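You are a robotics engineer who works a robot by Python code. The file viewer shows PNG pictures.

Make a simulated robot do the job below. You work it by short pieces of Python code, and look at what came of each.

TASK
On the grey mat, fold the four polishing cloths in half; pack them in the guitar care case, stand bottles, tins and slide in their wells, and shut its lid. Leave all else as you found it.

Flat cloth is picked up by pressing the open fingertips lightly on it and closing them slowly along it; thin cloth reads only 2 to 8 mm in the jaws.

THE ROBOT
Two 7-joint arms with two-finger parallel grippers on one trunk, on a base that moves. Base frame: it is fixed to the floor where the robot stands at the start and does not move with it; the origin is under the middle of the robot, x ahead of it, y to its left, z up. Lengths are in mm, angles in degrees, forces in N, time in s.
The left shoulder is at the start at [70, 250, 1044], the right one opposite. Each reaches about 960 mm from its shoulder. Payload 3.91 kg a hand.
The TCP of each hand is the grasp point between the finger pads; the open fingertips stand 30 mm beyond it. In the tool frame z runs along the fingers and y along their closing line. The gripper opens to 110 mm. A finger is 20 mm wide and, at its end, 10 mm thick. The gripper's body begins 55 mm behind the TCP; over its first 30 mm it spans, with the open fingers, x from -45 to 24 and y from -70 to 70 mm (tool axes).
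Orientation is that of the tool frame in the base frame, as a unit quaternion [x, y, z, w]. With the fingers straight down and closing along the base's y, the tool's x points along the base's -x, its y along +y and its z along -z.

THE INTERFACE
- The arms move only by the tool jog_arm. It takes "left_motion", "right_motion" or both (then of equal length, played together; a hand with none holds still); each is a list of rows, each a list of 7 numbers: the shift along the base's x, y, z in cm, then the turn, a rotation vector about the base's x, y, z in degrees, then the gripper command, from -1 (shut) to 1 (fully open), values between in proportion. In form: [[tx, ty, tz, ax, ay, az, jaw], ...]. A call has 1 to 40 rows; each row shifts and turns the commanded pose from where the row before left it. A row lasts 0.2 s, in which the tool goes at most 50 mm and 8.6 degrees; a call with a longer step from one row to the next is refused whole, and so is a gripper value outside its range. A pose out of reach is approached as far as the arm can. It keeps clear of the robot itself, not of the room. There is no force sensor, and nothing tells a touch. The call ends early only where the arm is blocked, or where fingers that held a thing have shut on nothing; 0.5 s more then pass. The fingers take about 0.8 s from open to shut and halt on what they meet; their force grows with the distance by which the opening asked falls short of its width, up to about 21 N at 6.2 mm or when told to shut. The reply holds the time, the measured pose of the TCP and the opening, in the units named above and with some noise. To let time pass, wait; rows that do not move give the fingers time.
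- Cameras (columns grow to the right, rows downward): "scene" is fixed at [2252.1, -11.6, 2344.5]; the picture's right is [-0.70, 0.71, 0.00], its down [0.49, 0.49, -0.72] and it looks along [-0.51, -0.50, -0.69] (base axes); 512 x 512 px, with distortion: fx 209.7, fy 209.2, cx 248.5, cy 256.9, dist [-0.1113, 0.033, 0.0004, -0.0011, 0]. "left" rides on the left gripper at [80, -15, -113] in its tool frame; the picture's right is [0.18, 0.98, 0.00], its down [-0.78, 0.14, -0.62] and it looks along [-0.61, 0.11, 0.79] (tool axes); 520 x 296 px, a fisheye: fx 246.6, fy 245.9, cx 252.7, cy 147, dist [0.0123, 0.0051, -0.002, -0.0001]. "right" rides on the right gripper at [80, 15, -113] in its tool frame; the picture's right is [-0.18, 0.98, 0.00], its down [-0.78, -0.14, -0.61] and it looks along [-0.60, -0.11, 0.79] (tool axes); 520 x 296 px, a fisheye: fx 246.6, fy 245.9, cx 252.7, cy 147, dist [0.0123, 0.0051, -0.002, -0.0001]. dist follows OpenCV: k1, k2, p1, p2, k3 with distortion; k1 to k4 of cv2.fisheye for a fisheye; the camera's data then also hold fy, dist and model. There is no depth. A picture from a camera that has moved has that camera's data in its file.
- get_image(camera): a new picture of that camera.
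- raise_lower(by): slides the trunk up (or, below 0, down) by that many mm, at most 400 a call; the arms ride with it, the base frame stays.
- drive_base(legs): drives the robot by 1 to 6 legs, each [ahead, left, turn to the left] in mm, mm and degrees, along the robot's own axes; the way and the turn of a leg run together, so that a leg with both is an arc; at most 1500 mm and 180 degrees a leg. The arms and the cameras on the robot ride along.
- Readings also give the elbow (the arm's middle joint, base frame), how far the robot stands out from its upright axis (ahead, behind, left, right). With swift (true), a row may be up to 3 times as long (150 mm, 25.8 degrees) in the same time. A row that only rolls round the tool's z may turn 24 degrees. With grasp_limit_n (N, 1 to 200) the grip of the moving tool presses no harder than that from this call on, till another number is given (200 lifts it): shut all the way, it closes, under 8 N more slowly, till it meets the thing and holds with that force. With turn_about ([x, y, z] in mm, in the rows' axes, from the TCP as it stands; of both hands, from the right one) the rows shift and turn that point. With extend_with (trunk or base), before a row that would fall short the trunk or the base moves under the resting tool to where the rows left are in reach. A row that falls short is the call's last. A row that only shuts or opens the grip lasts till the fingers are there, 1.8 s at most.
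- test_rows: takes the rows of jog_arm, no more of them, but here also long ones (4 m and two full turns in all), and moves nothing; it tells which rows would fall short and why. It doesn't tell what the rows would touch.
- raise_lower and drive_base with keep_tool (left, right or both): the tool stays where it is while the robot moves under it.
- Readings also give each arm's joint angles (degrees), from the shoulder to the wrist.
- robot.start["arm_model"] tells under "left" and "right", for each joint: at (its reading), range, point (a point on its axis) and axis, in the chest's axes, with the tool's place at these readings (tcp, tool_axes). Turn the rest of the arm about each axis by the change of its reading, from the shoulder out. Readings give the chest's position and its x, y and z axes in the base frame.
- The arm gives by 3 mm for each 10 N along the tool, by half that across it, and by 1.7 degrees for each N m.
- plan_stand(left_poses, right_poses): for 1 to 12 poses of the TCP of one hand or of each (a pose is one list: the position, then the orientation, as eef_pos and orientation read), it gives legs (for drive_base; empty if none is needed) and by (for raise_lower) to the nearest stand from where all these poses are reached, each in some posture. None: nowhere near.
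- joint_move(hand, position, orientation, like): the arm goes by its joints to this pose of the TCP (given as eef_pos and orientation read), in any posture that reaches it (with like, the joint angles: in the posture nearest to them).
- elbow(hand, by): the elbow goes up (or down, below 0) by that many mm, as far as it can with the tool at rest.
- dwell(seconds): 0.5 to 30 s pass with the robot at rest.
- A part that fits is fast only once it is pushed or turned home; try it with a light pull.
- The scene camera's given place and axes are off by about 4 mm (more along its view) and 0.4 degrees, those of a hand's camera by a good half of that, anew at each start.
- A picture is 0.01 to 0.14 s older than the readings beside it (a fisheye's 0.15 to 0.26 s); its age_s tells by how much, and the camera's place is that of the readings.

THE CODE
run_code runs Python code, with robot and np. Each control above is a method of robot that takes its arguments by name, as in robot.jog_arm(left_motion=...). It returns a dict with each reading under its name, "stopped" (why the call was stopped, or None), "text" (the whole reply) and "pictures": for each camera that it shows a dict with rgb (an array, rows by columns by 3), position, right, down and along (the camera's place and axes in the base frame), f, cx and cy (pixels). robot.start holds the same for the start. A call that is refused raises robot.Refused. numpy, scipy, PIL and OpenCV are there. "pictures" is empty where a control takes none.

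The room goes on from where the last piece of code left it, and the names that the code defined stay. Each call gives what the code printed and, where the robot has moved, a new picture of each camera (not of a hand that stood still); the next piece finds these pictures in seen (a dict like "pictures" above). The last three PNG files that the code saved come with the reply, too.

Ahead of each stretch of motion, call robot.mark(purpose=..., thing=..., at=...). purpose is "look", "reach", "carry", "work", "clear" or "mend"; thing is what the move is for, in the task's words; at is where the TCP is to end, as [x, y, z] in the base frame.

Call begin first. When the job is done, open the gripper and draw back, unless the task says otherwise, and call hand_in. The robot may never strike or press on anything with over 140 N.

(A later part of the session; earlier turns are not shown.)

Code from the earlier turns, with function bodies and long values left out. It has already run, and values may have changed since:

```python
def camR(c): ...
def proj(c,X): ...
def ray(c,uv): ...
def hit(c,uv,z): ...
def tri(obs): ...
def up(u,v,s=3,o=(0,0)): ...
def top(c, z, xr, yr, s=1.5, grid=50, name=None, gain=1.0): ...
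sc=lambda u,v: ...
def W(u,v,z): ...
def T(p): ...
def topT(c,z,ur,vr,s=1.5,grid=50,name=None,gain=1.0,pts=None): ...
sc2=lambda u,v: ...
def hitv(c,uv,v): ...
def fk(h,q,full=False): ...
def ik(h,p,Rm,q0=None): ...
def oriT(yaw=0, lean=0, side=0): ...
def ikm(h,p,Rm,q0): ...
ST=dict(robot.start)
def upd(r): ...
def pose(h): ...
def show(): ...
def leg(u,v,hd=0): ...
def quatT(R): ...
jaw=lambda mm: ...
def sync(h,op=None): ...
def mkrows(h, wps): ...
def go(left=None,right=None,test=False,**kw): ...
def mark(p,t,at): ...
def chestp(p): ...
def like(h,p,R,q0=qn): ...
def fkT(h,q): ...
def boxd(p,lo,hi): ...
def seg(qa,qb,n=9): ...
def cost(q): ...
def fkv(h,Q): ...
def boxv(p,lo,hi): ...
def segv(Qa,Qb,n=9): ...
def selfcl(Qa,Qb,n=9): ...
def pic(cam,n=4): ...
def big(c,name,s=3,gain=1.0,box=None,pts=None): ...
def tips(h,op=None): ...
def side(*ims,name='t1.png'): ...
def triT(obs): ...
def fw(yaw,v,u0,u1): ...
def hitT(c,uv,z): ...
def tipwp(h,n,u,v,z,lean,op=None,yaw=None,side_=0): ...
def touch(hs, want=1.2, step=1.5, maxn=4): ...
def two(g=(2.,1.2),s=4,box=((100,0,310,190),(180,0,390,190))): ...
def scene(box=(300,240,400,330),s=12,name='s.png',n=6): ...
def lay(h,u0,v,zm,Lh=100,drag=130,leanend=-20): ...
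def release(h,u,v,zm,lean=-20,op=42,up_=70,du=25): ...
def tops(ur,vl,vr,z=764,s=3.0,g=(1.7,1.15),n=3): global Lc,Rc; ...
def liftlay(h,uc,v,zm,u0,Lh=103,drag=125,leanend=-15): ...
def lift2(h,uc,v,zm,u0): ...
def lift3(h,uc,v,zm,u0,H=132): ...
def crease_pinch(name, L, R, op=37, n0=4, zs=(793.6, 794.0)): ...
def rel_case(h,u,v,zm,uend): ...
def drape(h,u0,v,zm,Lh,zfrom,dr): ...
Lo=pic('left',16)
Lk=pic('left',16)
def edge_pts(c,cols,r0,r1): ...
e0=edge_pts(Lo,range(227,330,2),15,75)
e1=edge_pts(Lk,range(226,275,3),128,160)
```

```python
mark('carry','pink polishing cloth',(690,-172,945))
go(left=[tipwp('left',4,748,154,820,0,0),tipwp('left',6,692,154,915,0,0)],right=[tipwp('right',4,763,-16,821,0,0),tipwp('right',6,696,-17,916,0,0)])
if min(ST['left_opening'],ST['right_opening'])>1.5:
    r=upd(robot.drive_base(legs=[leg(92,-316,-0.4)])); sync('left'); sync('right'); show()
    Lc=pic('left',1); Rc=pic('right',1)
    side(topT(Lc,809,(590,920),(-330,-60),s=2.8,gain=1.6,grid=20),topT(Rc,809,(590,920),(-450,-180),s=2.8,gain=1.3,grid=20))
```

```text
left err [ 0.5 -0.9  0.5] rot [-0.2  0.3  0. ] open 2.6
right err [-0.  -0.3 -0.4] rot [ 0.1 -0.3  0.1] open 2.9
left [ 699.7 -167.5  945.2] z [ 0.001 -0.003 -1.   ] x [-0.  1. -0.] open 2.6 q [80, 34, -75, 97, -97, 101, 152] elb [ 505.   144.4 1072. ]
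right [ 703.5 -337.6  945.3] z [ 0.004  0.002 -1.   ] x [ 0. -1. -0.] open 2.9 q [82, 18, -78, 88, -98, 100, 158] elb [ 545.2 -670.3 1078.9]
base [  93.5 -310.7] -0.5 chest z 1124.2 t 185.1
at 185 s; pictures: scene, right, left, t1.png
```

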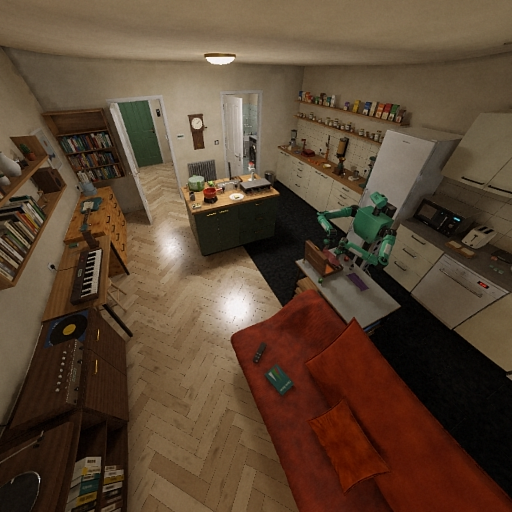

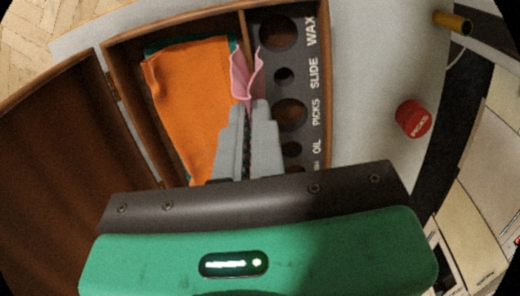

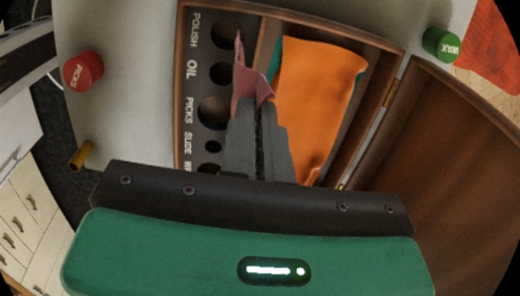

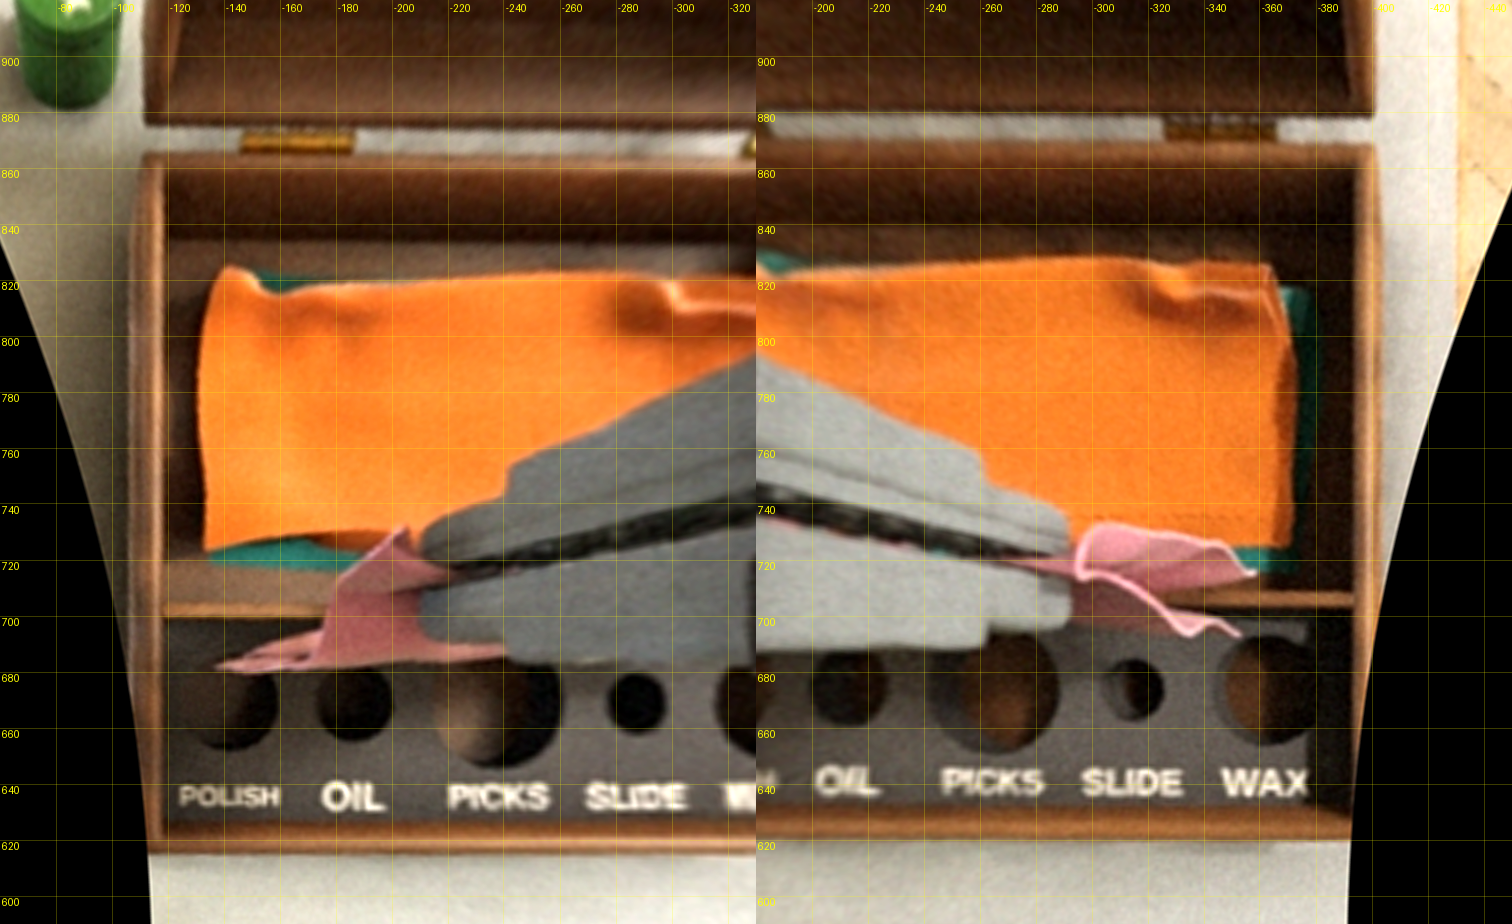

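```python
wl=drape('left',697,-170,784,82,915,115); wr=drape('right',700,-340,785,82,915,115)
r=go(left=wl,right=wr,test=True)
if 'every row' in r['text']:
    mark('carry','pink polishing cloth',wl[-1][1])
    go(left=wl,right=wr)
    big(pic('left',2),'l.png',gain=1.6); big(pic('right',2),'r.png',gain=1.2)
```

```text
{'left_motion': (14, np.float64(1.9), np.float64(1.0)), 'right_motion': (14, np.float64(1.9), np.float64(1.0))}
every row is in reach
left err [-0.4  0.6 -0.1] rot [ 0.1 -0.1 -0.2] open 2.6
right err [-0.2  0.6 -0.3] rot [ 0.1  0.  -0. ] open 2.9
at 189 s; pictures: scene, right, left, l.png, r.png
```

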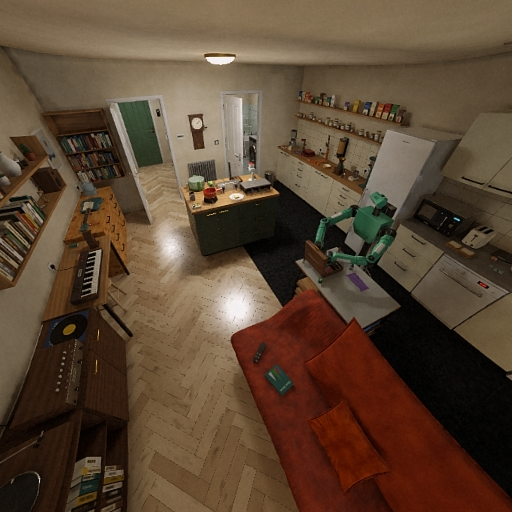

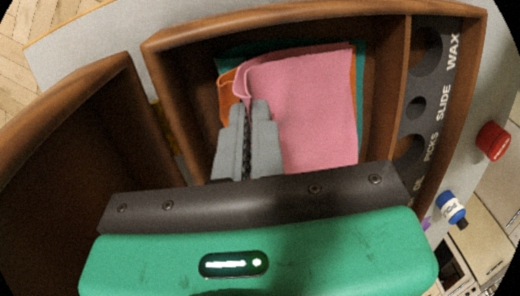

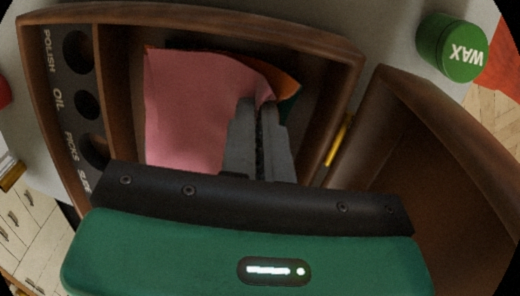

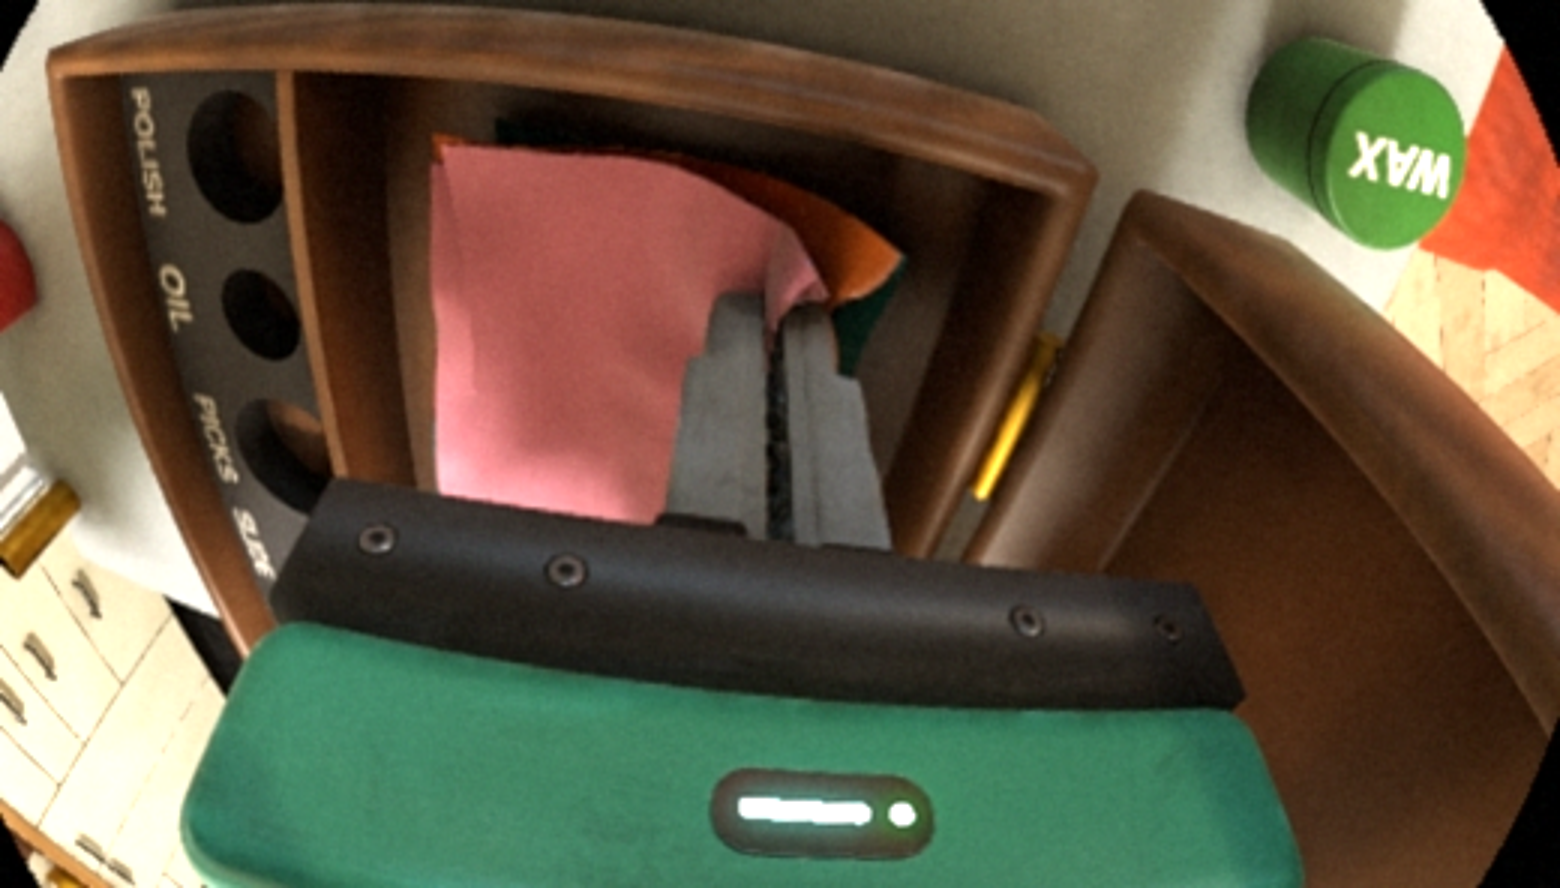

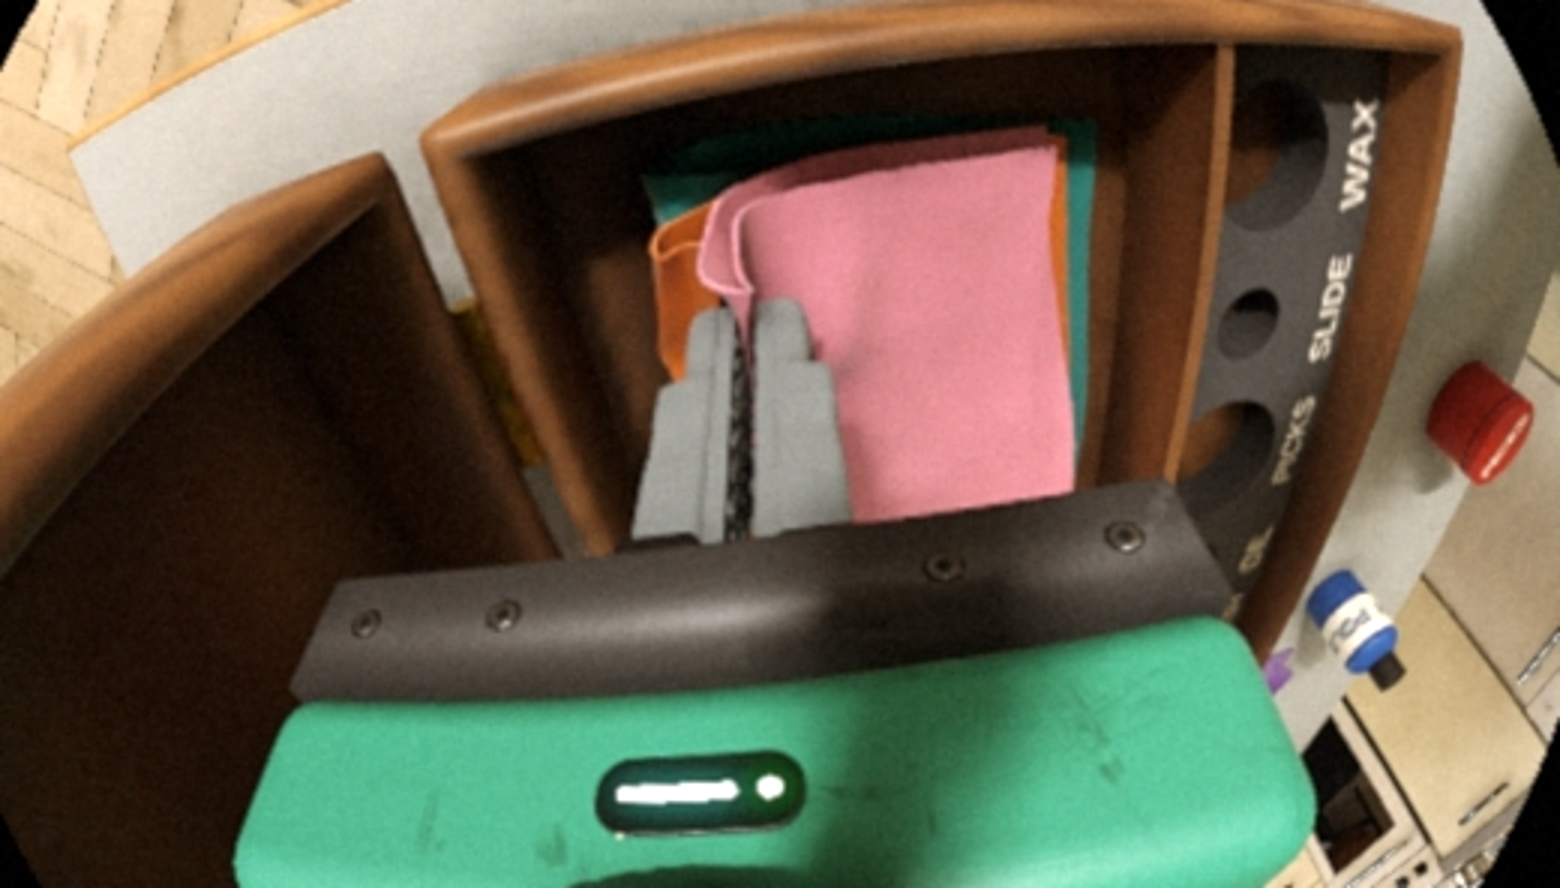

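```python
def rel_case(h,u,v,zm,uend,um=834):
    return [tipwp(h,3,u+10,v,zm+16,-5,26),tipwp(h,3,um,v,zm+38,0,26),tipwp(h,2,um-4,v,zm+65,0,30),tipwp(h,5,uend,v,878,0,35)]
wl=rel_case('left',812,-170,785,745); wr=rel_case('right',815,-340,786,749,837)
mark('clear','pink polishing cloth',wl[-1][1])
go(left=wl,right=wr); show()
tops((680,890),(-330,-90),(-420,-180),z=788,s=3.2,g=(1.6,1.2))
big(Lc,'l.png',gain=1.7); big(Rc,'r.png',gain=1.2);
```

```text
left err [-0.1  0.5  0.2] rot [ 0.3 -0.2 -0.1] open 33.6
right err [-0.4  0.5  0.1] rot [-0.2  0.1 -0.1] open 34.9
left [ 744.9 -169.5  908.2] z [ 0.003  0.005 -1.   ] x [0. 1. 0.] open 33.6 q [79, 30, -76, 88, -101, 97, 146] elb [ 516.1  121.8 1059. ]
right [ 748.6 -339.5  908.1] z [-0.002 -0.003 -1.   ] x [-0. -1.  0.] open 34.9 q [81, 16, -80, 78, -100, 96, 151] elb [ 547.9 -652.  1068. ]
base [  93.5 -310.7] -0.5 chest z 1124.1 t 192.3
at 192 s; pictures: scene, right, left, t1.png, l.png, r.png
```

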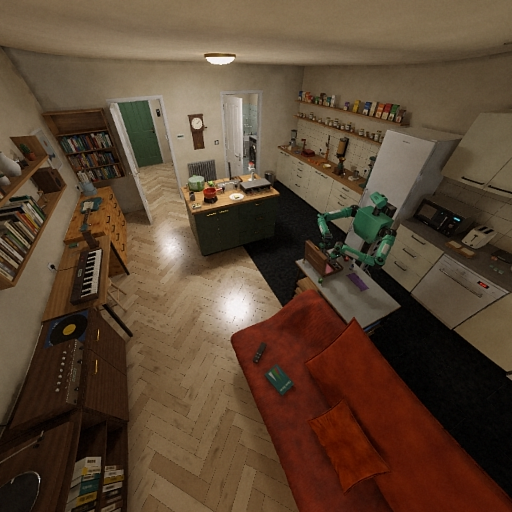

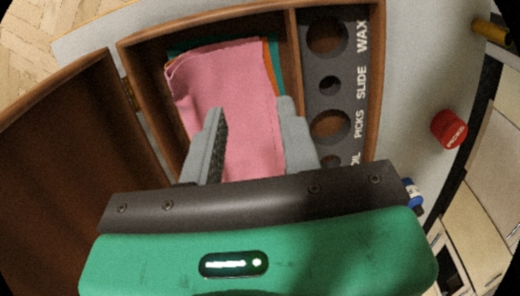

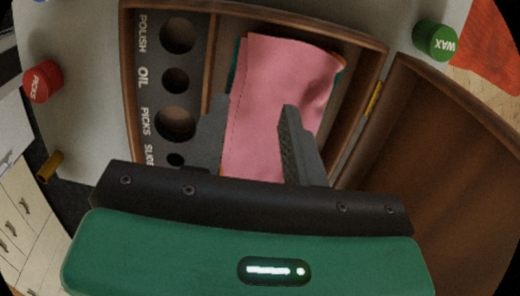

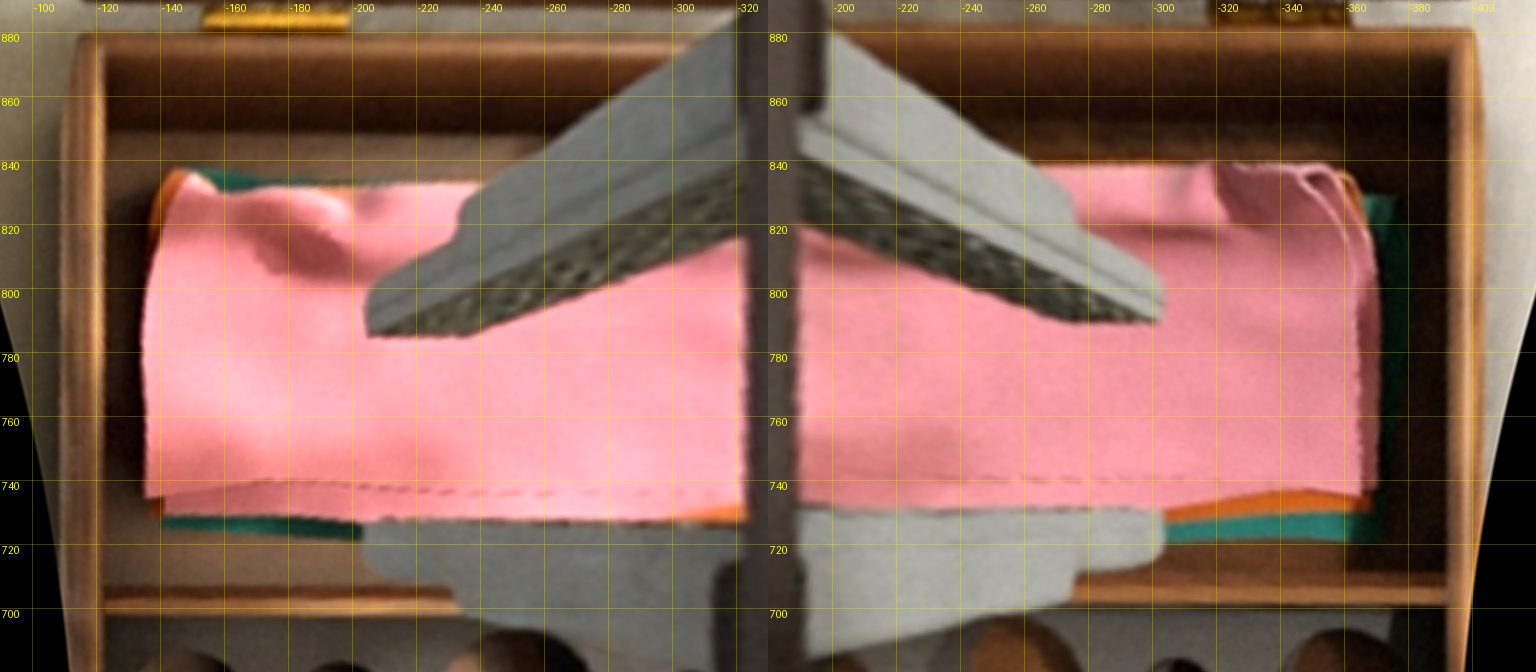

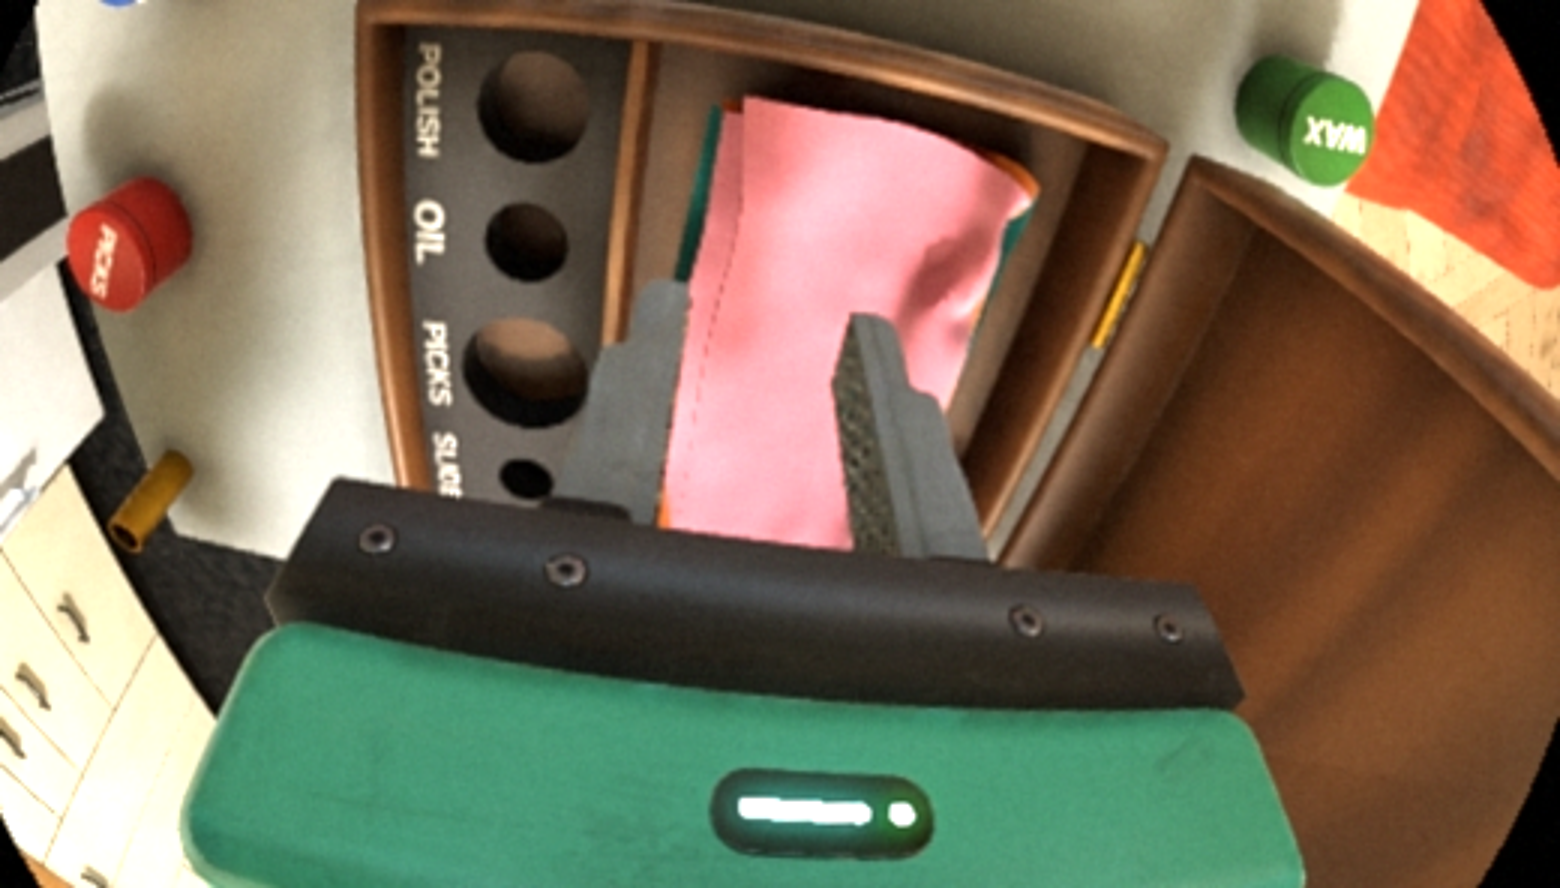

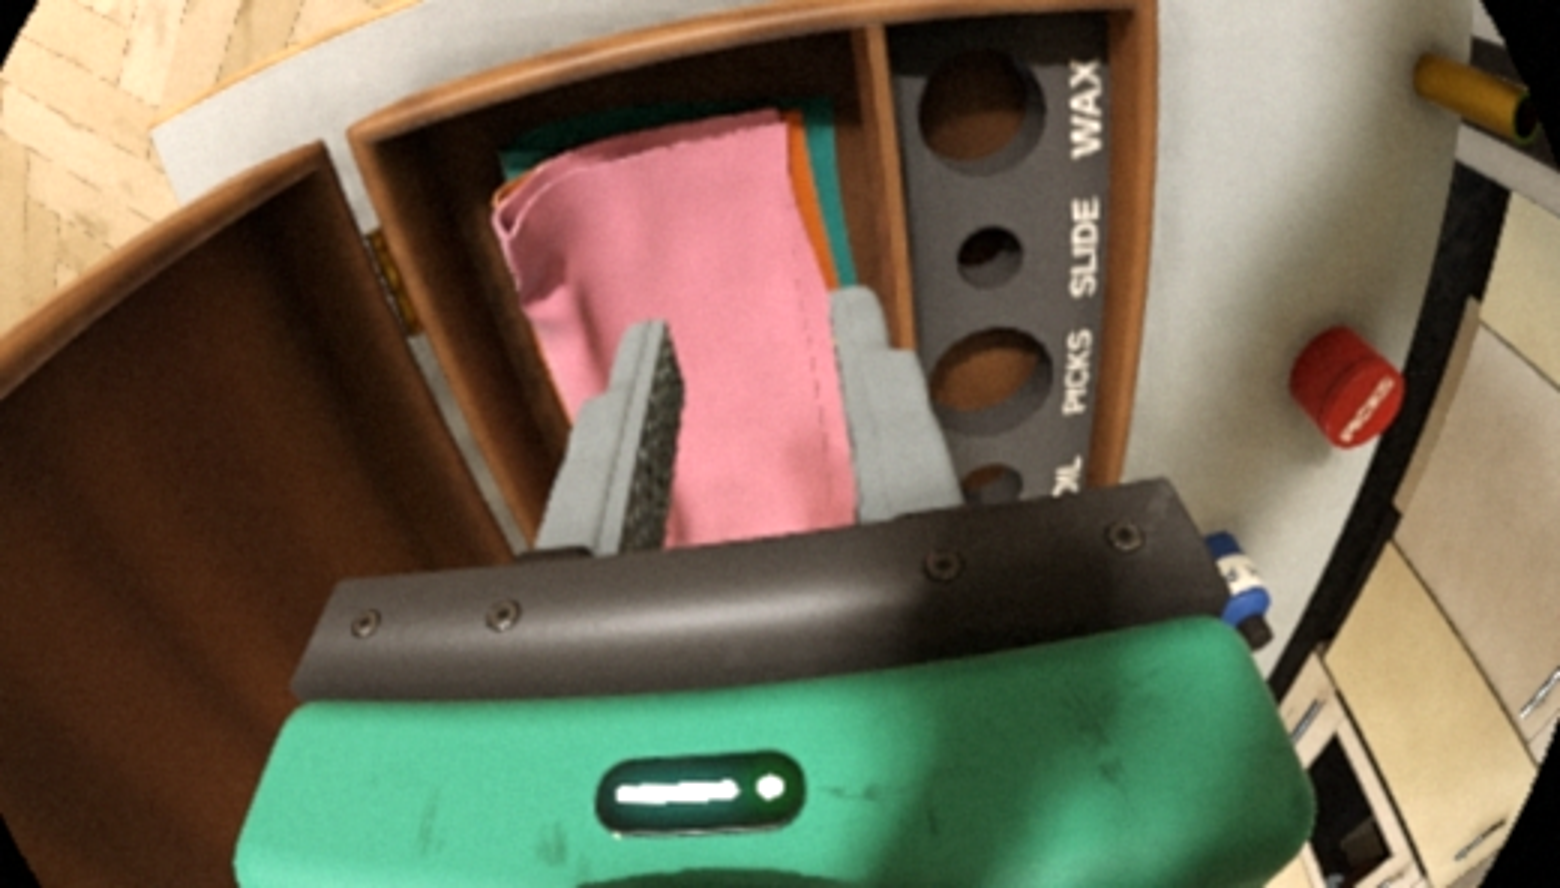

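```python
mark('reach','purple polishing cloth',(625,155,810))
r=upd(robot.drive_base(legs=[leg(25,22,-0.4)])); sync('left'); sync('right'); show()
tops((500,700),(-20,220),(-80,160),z=767,s=3.2,g=(1.8,1.1))
```

```text
left [679.1 162.7 907.8] z [ 0.004  0.002 -1.   ] x [0.01 1.   0.  ] open 33.6 q [79, 30, -76, 87, -101, 97, 146] elb [ 451.6  452.9 1058.9]
right [682.7  -7.3 908.1] z [-0.002 -0.006 -1.   ] x [-0.01 -1.    0.01] open 34.9 q [81, 16, -80, 78, -100, 96, 151] elb [ 480.7 -321.2 1068. ]
base [27.2 23.2] -0.5 chest z 1124.0 t 194.4
at 194 s; pictures: scene, right, left, t1.png
```

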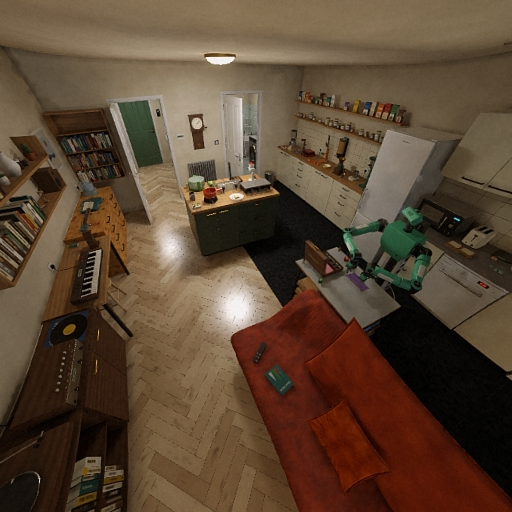

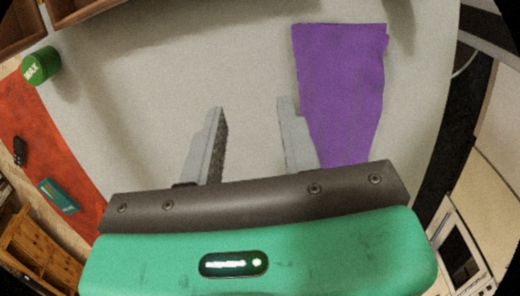

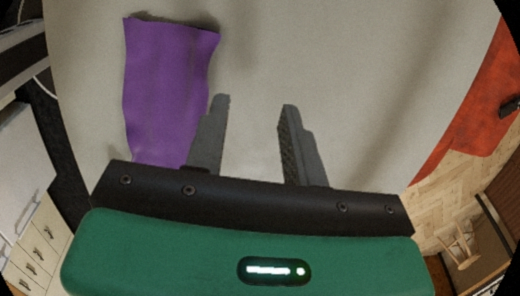

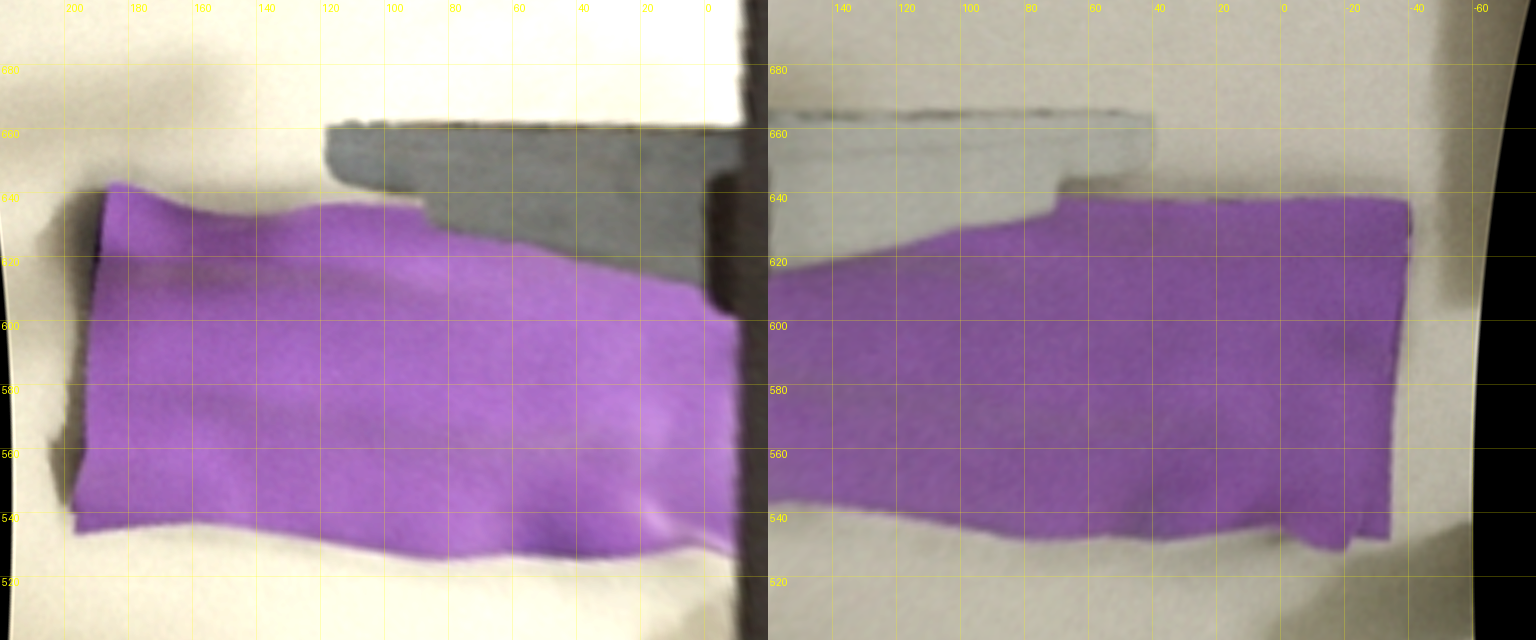

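```python
crease_pinch('purple polishing cloth',(637,159,-2),(638.5,-12,-2),n0=6,zs=(792.3,793.5),op=35)
two(g=(1.9,1.2),box=((100,0,310,190),(190,0,400,190)))
```

```text
left err [-0.6 -1.2  2.3] rot [ 0.2 -0.3  0.1] open 33.6
right err [-0.3 -1.9  1.9] rot [-0.  -0.2  0.1] open 34.9
left err [ 2.2 -1.4  2.8] rot [-0.1 -0.3  0. ] open 7.0
right err [ 0.5 -1.4  2.3] rot [ 0.3 -0.3  0.1] open 8.6
[604.8 159.  792.3] [606.3 -12.  793.5]
at 204 s; pictures: scene, right, left, t1.png
```

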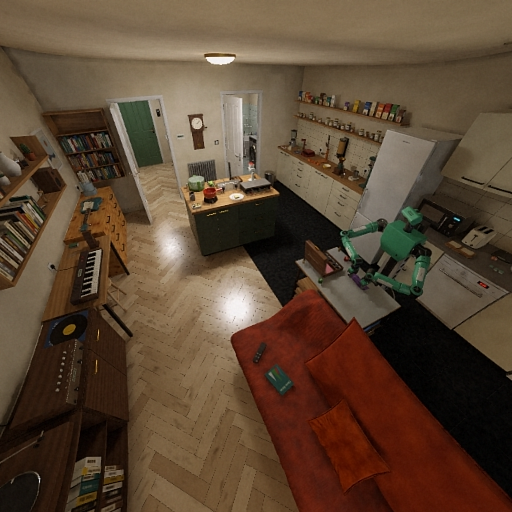

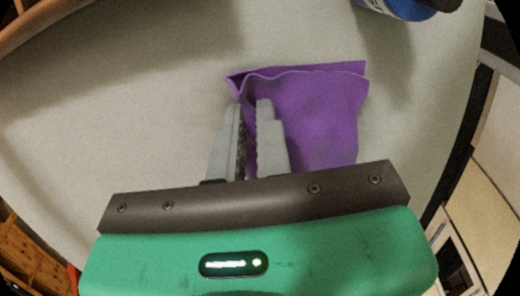

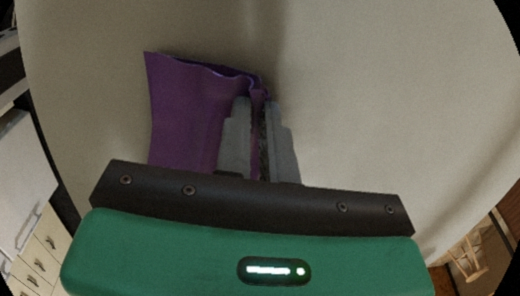

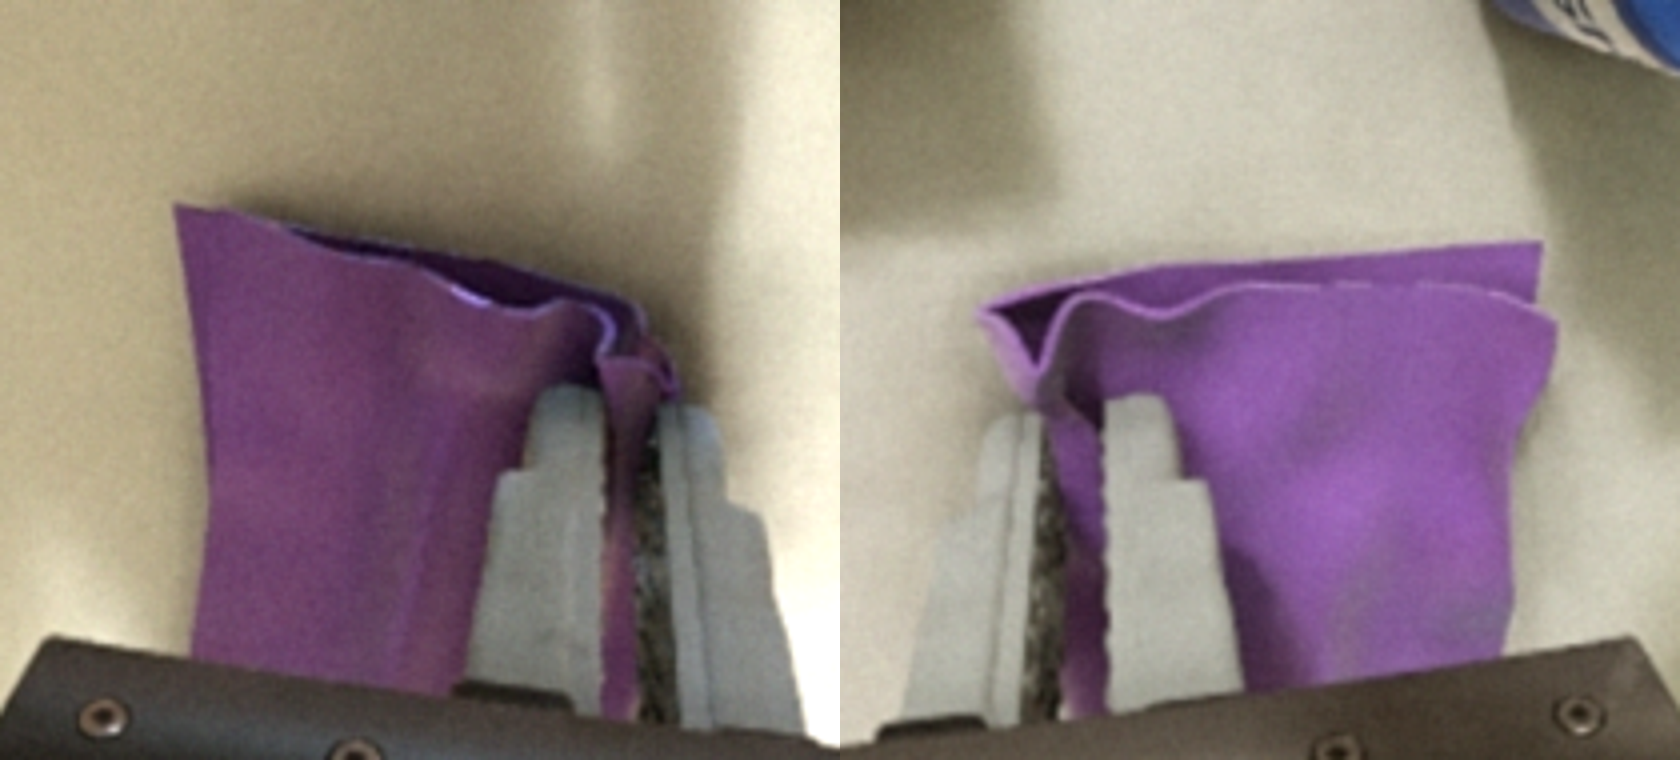

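```python
mark('carry','purple polishing cloth',(690,-172,945))
go(left=[tipwp('left',4,582,159.5,818,0,0),tipwp('left',3,592,160,878,0,0),tipwp('left',4,626,160,915,0,0)],right=[tipwp('right',4,584,-12.5,819,0,0),tipwp('right',3,595,-13,879,0,0),tipwp('right',4,629,-13,916,0,0)])
if min(ST['left_opening'],ST['right_opening'])>1.5:
    r=upd(robot.drive_base(legs=[leg(90,-308,-0.5)])); sync('left'); sync('right'); show()
    Lc=pic('left',1); Rc=pic('right',1)
    side(topT(Lc,809,(590,920),(-330,-60),s=2.8,gain=1.6,grid=20),topT(Rc,809,(590,920),(-450,-180),s=2.8,gain=1.3,grid=20))
```

```text
left err [ 0.2 -1.5  0.8] rot [-0.1  0.1  0. ] open 4.2
right err [ 0.5 -1.3  0.1] rot [0.1 0.1 0.2] open 2.9
left [ 688.8 -171.7  945.3] z [-0.002 -0.003 -1.   ] x [-0.  1. -0.] open 4.2 q [80, 34, -74, 99, -97, 101, 154] elb [ 503.6  142.8 1068.8]
right [ 692.4 -344.4  946.3] z [ 0.  0. -1.] x [ 0.01 -1.    0.  ] open 2.9 q [82, 20, -77, 91, -98, 100, 159] elb [ 539.3 -679.8 1076.9]
base [  90.8 -312.7] -0.4 chest z 1124.5 t 208.6
at 209 s; pictures: scene, right, left, t1.png
```

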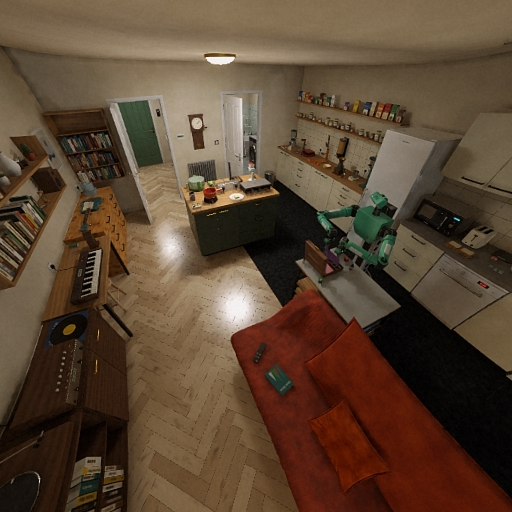

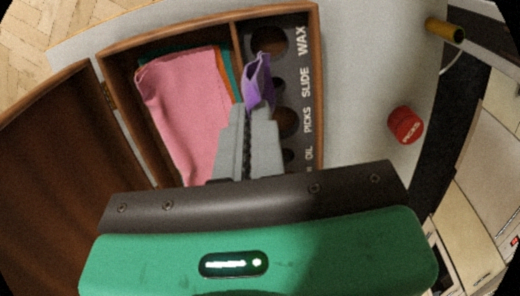

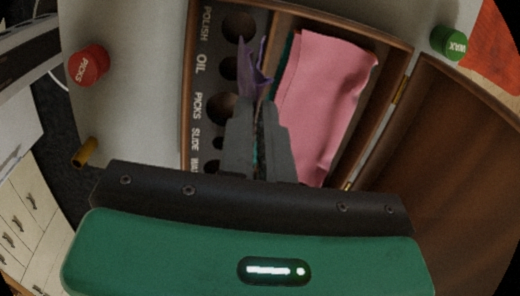

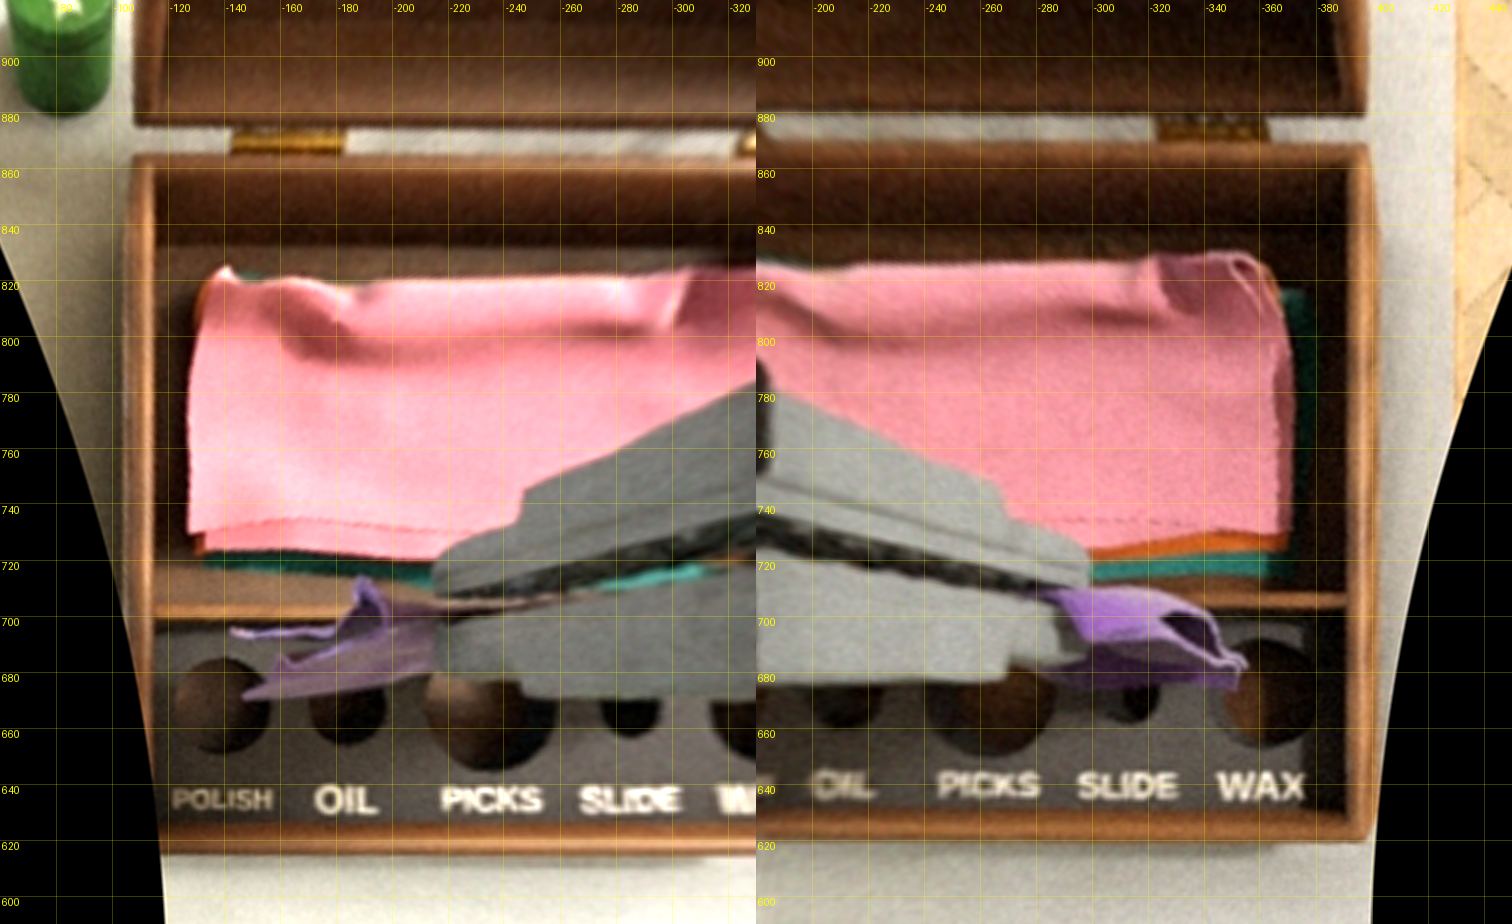

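```python
wl=drape('left',692,-167,793,77,915,108); wr=drape('right',695,-339.5,794,77,915,108)
r=go(left=wl,right=wr,test=True)
if 'every row' in r['text']:
    mark('carry','purple polishing cloth',wl[-1][1])
    go(left=wl,right=wr)
    big(pic('left',2),'l.png',gain=1.8); big(pic('right',2),'r.png',gain=1.2)
```

```text
{'left_motion': (14, np.float64(1.8), np.float64(1.0)), 'right_motion': (14, np.float64(1.8), np.float64(1.0))}
every row is in reach
left err [-0.1 -1.5 -0.7] rot [-0.2 -0.   0.2] open 4.2
right err [ 1.  -1.3 -0.6] rot [-0.   0.3  0.1] open 2.9
at 212 s; pictures: scene, right, left, l.png, r.png
```

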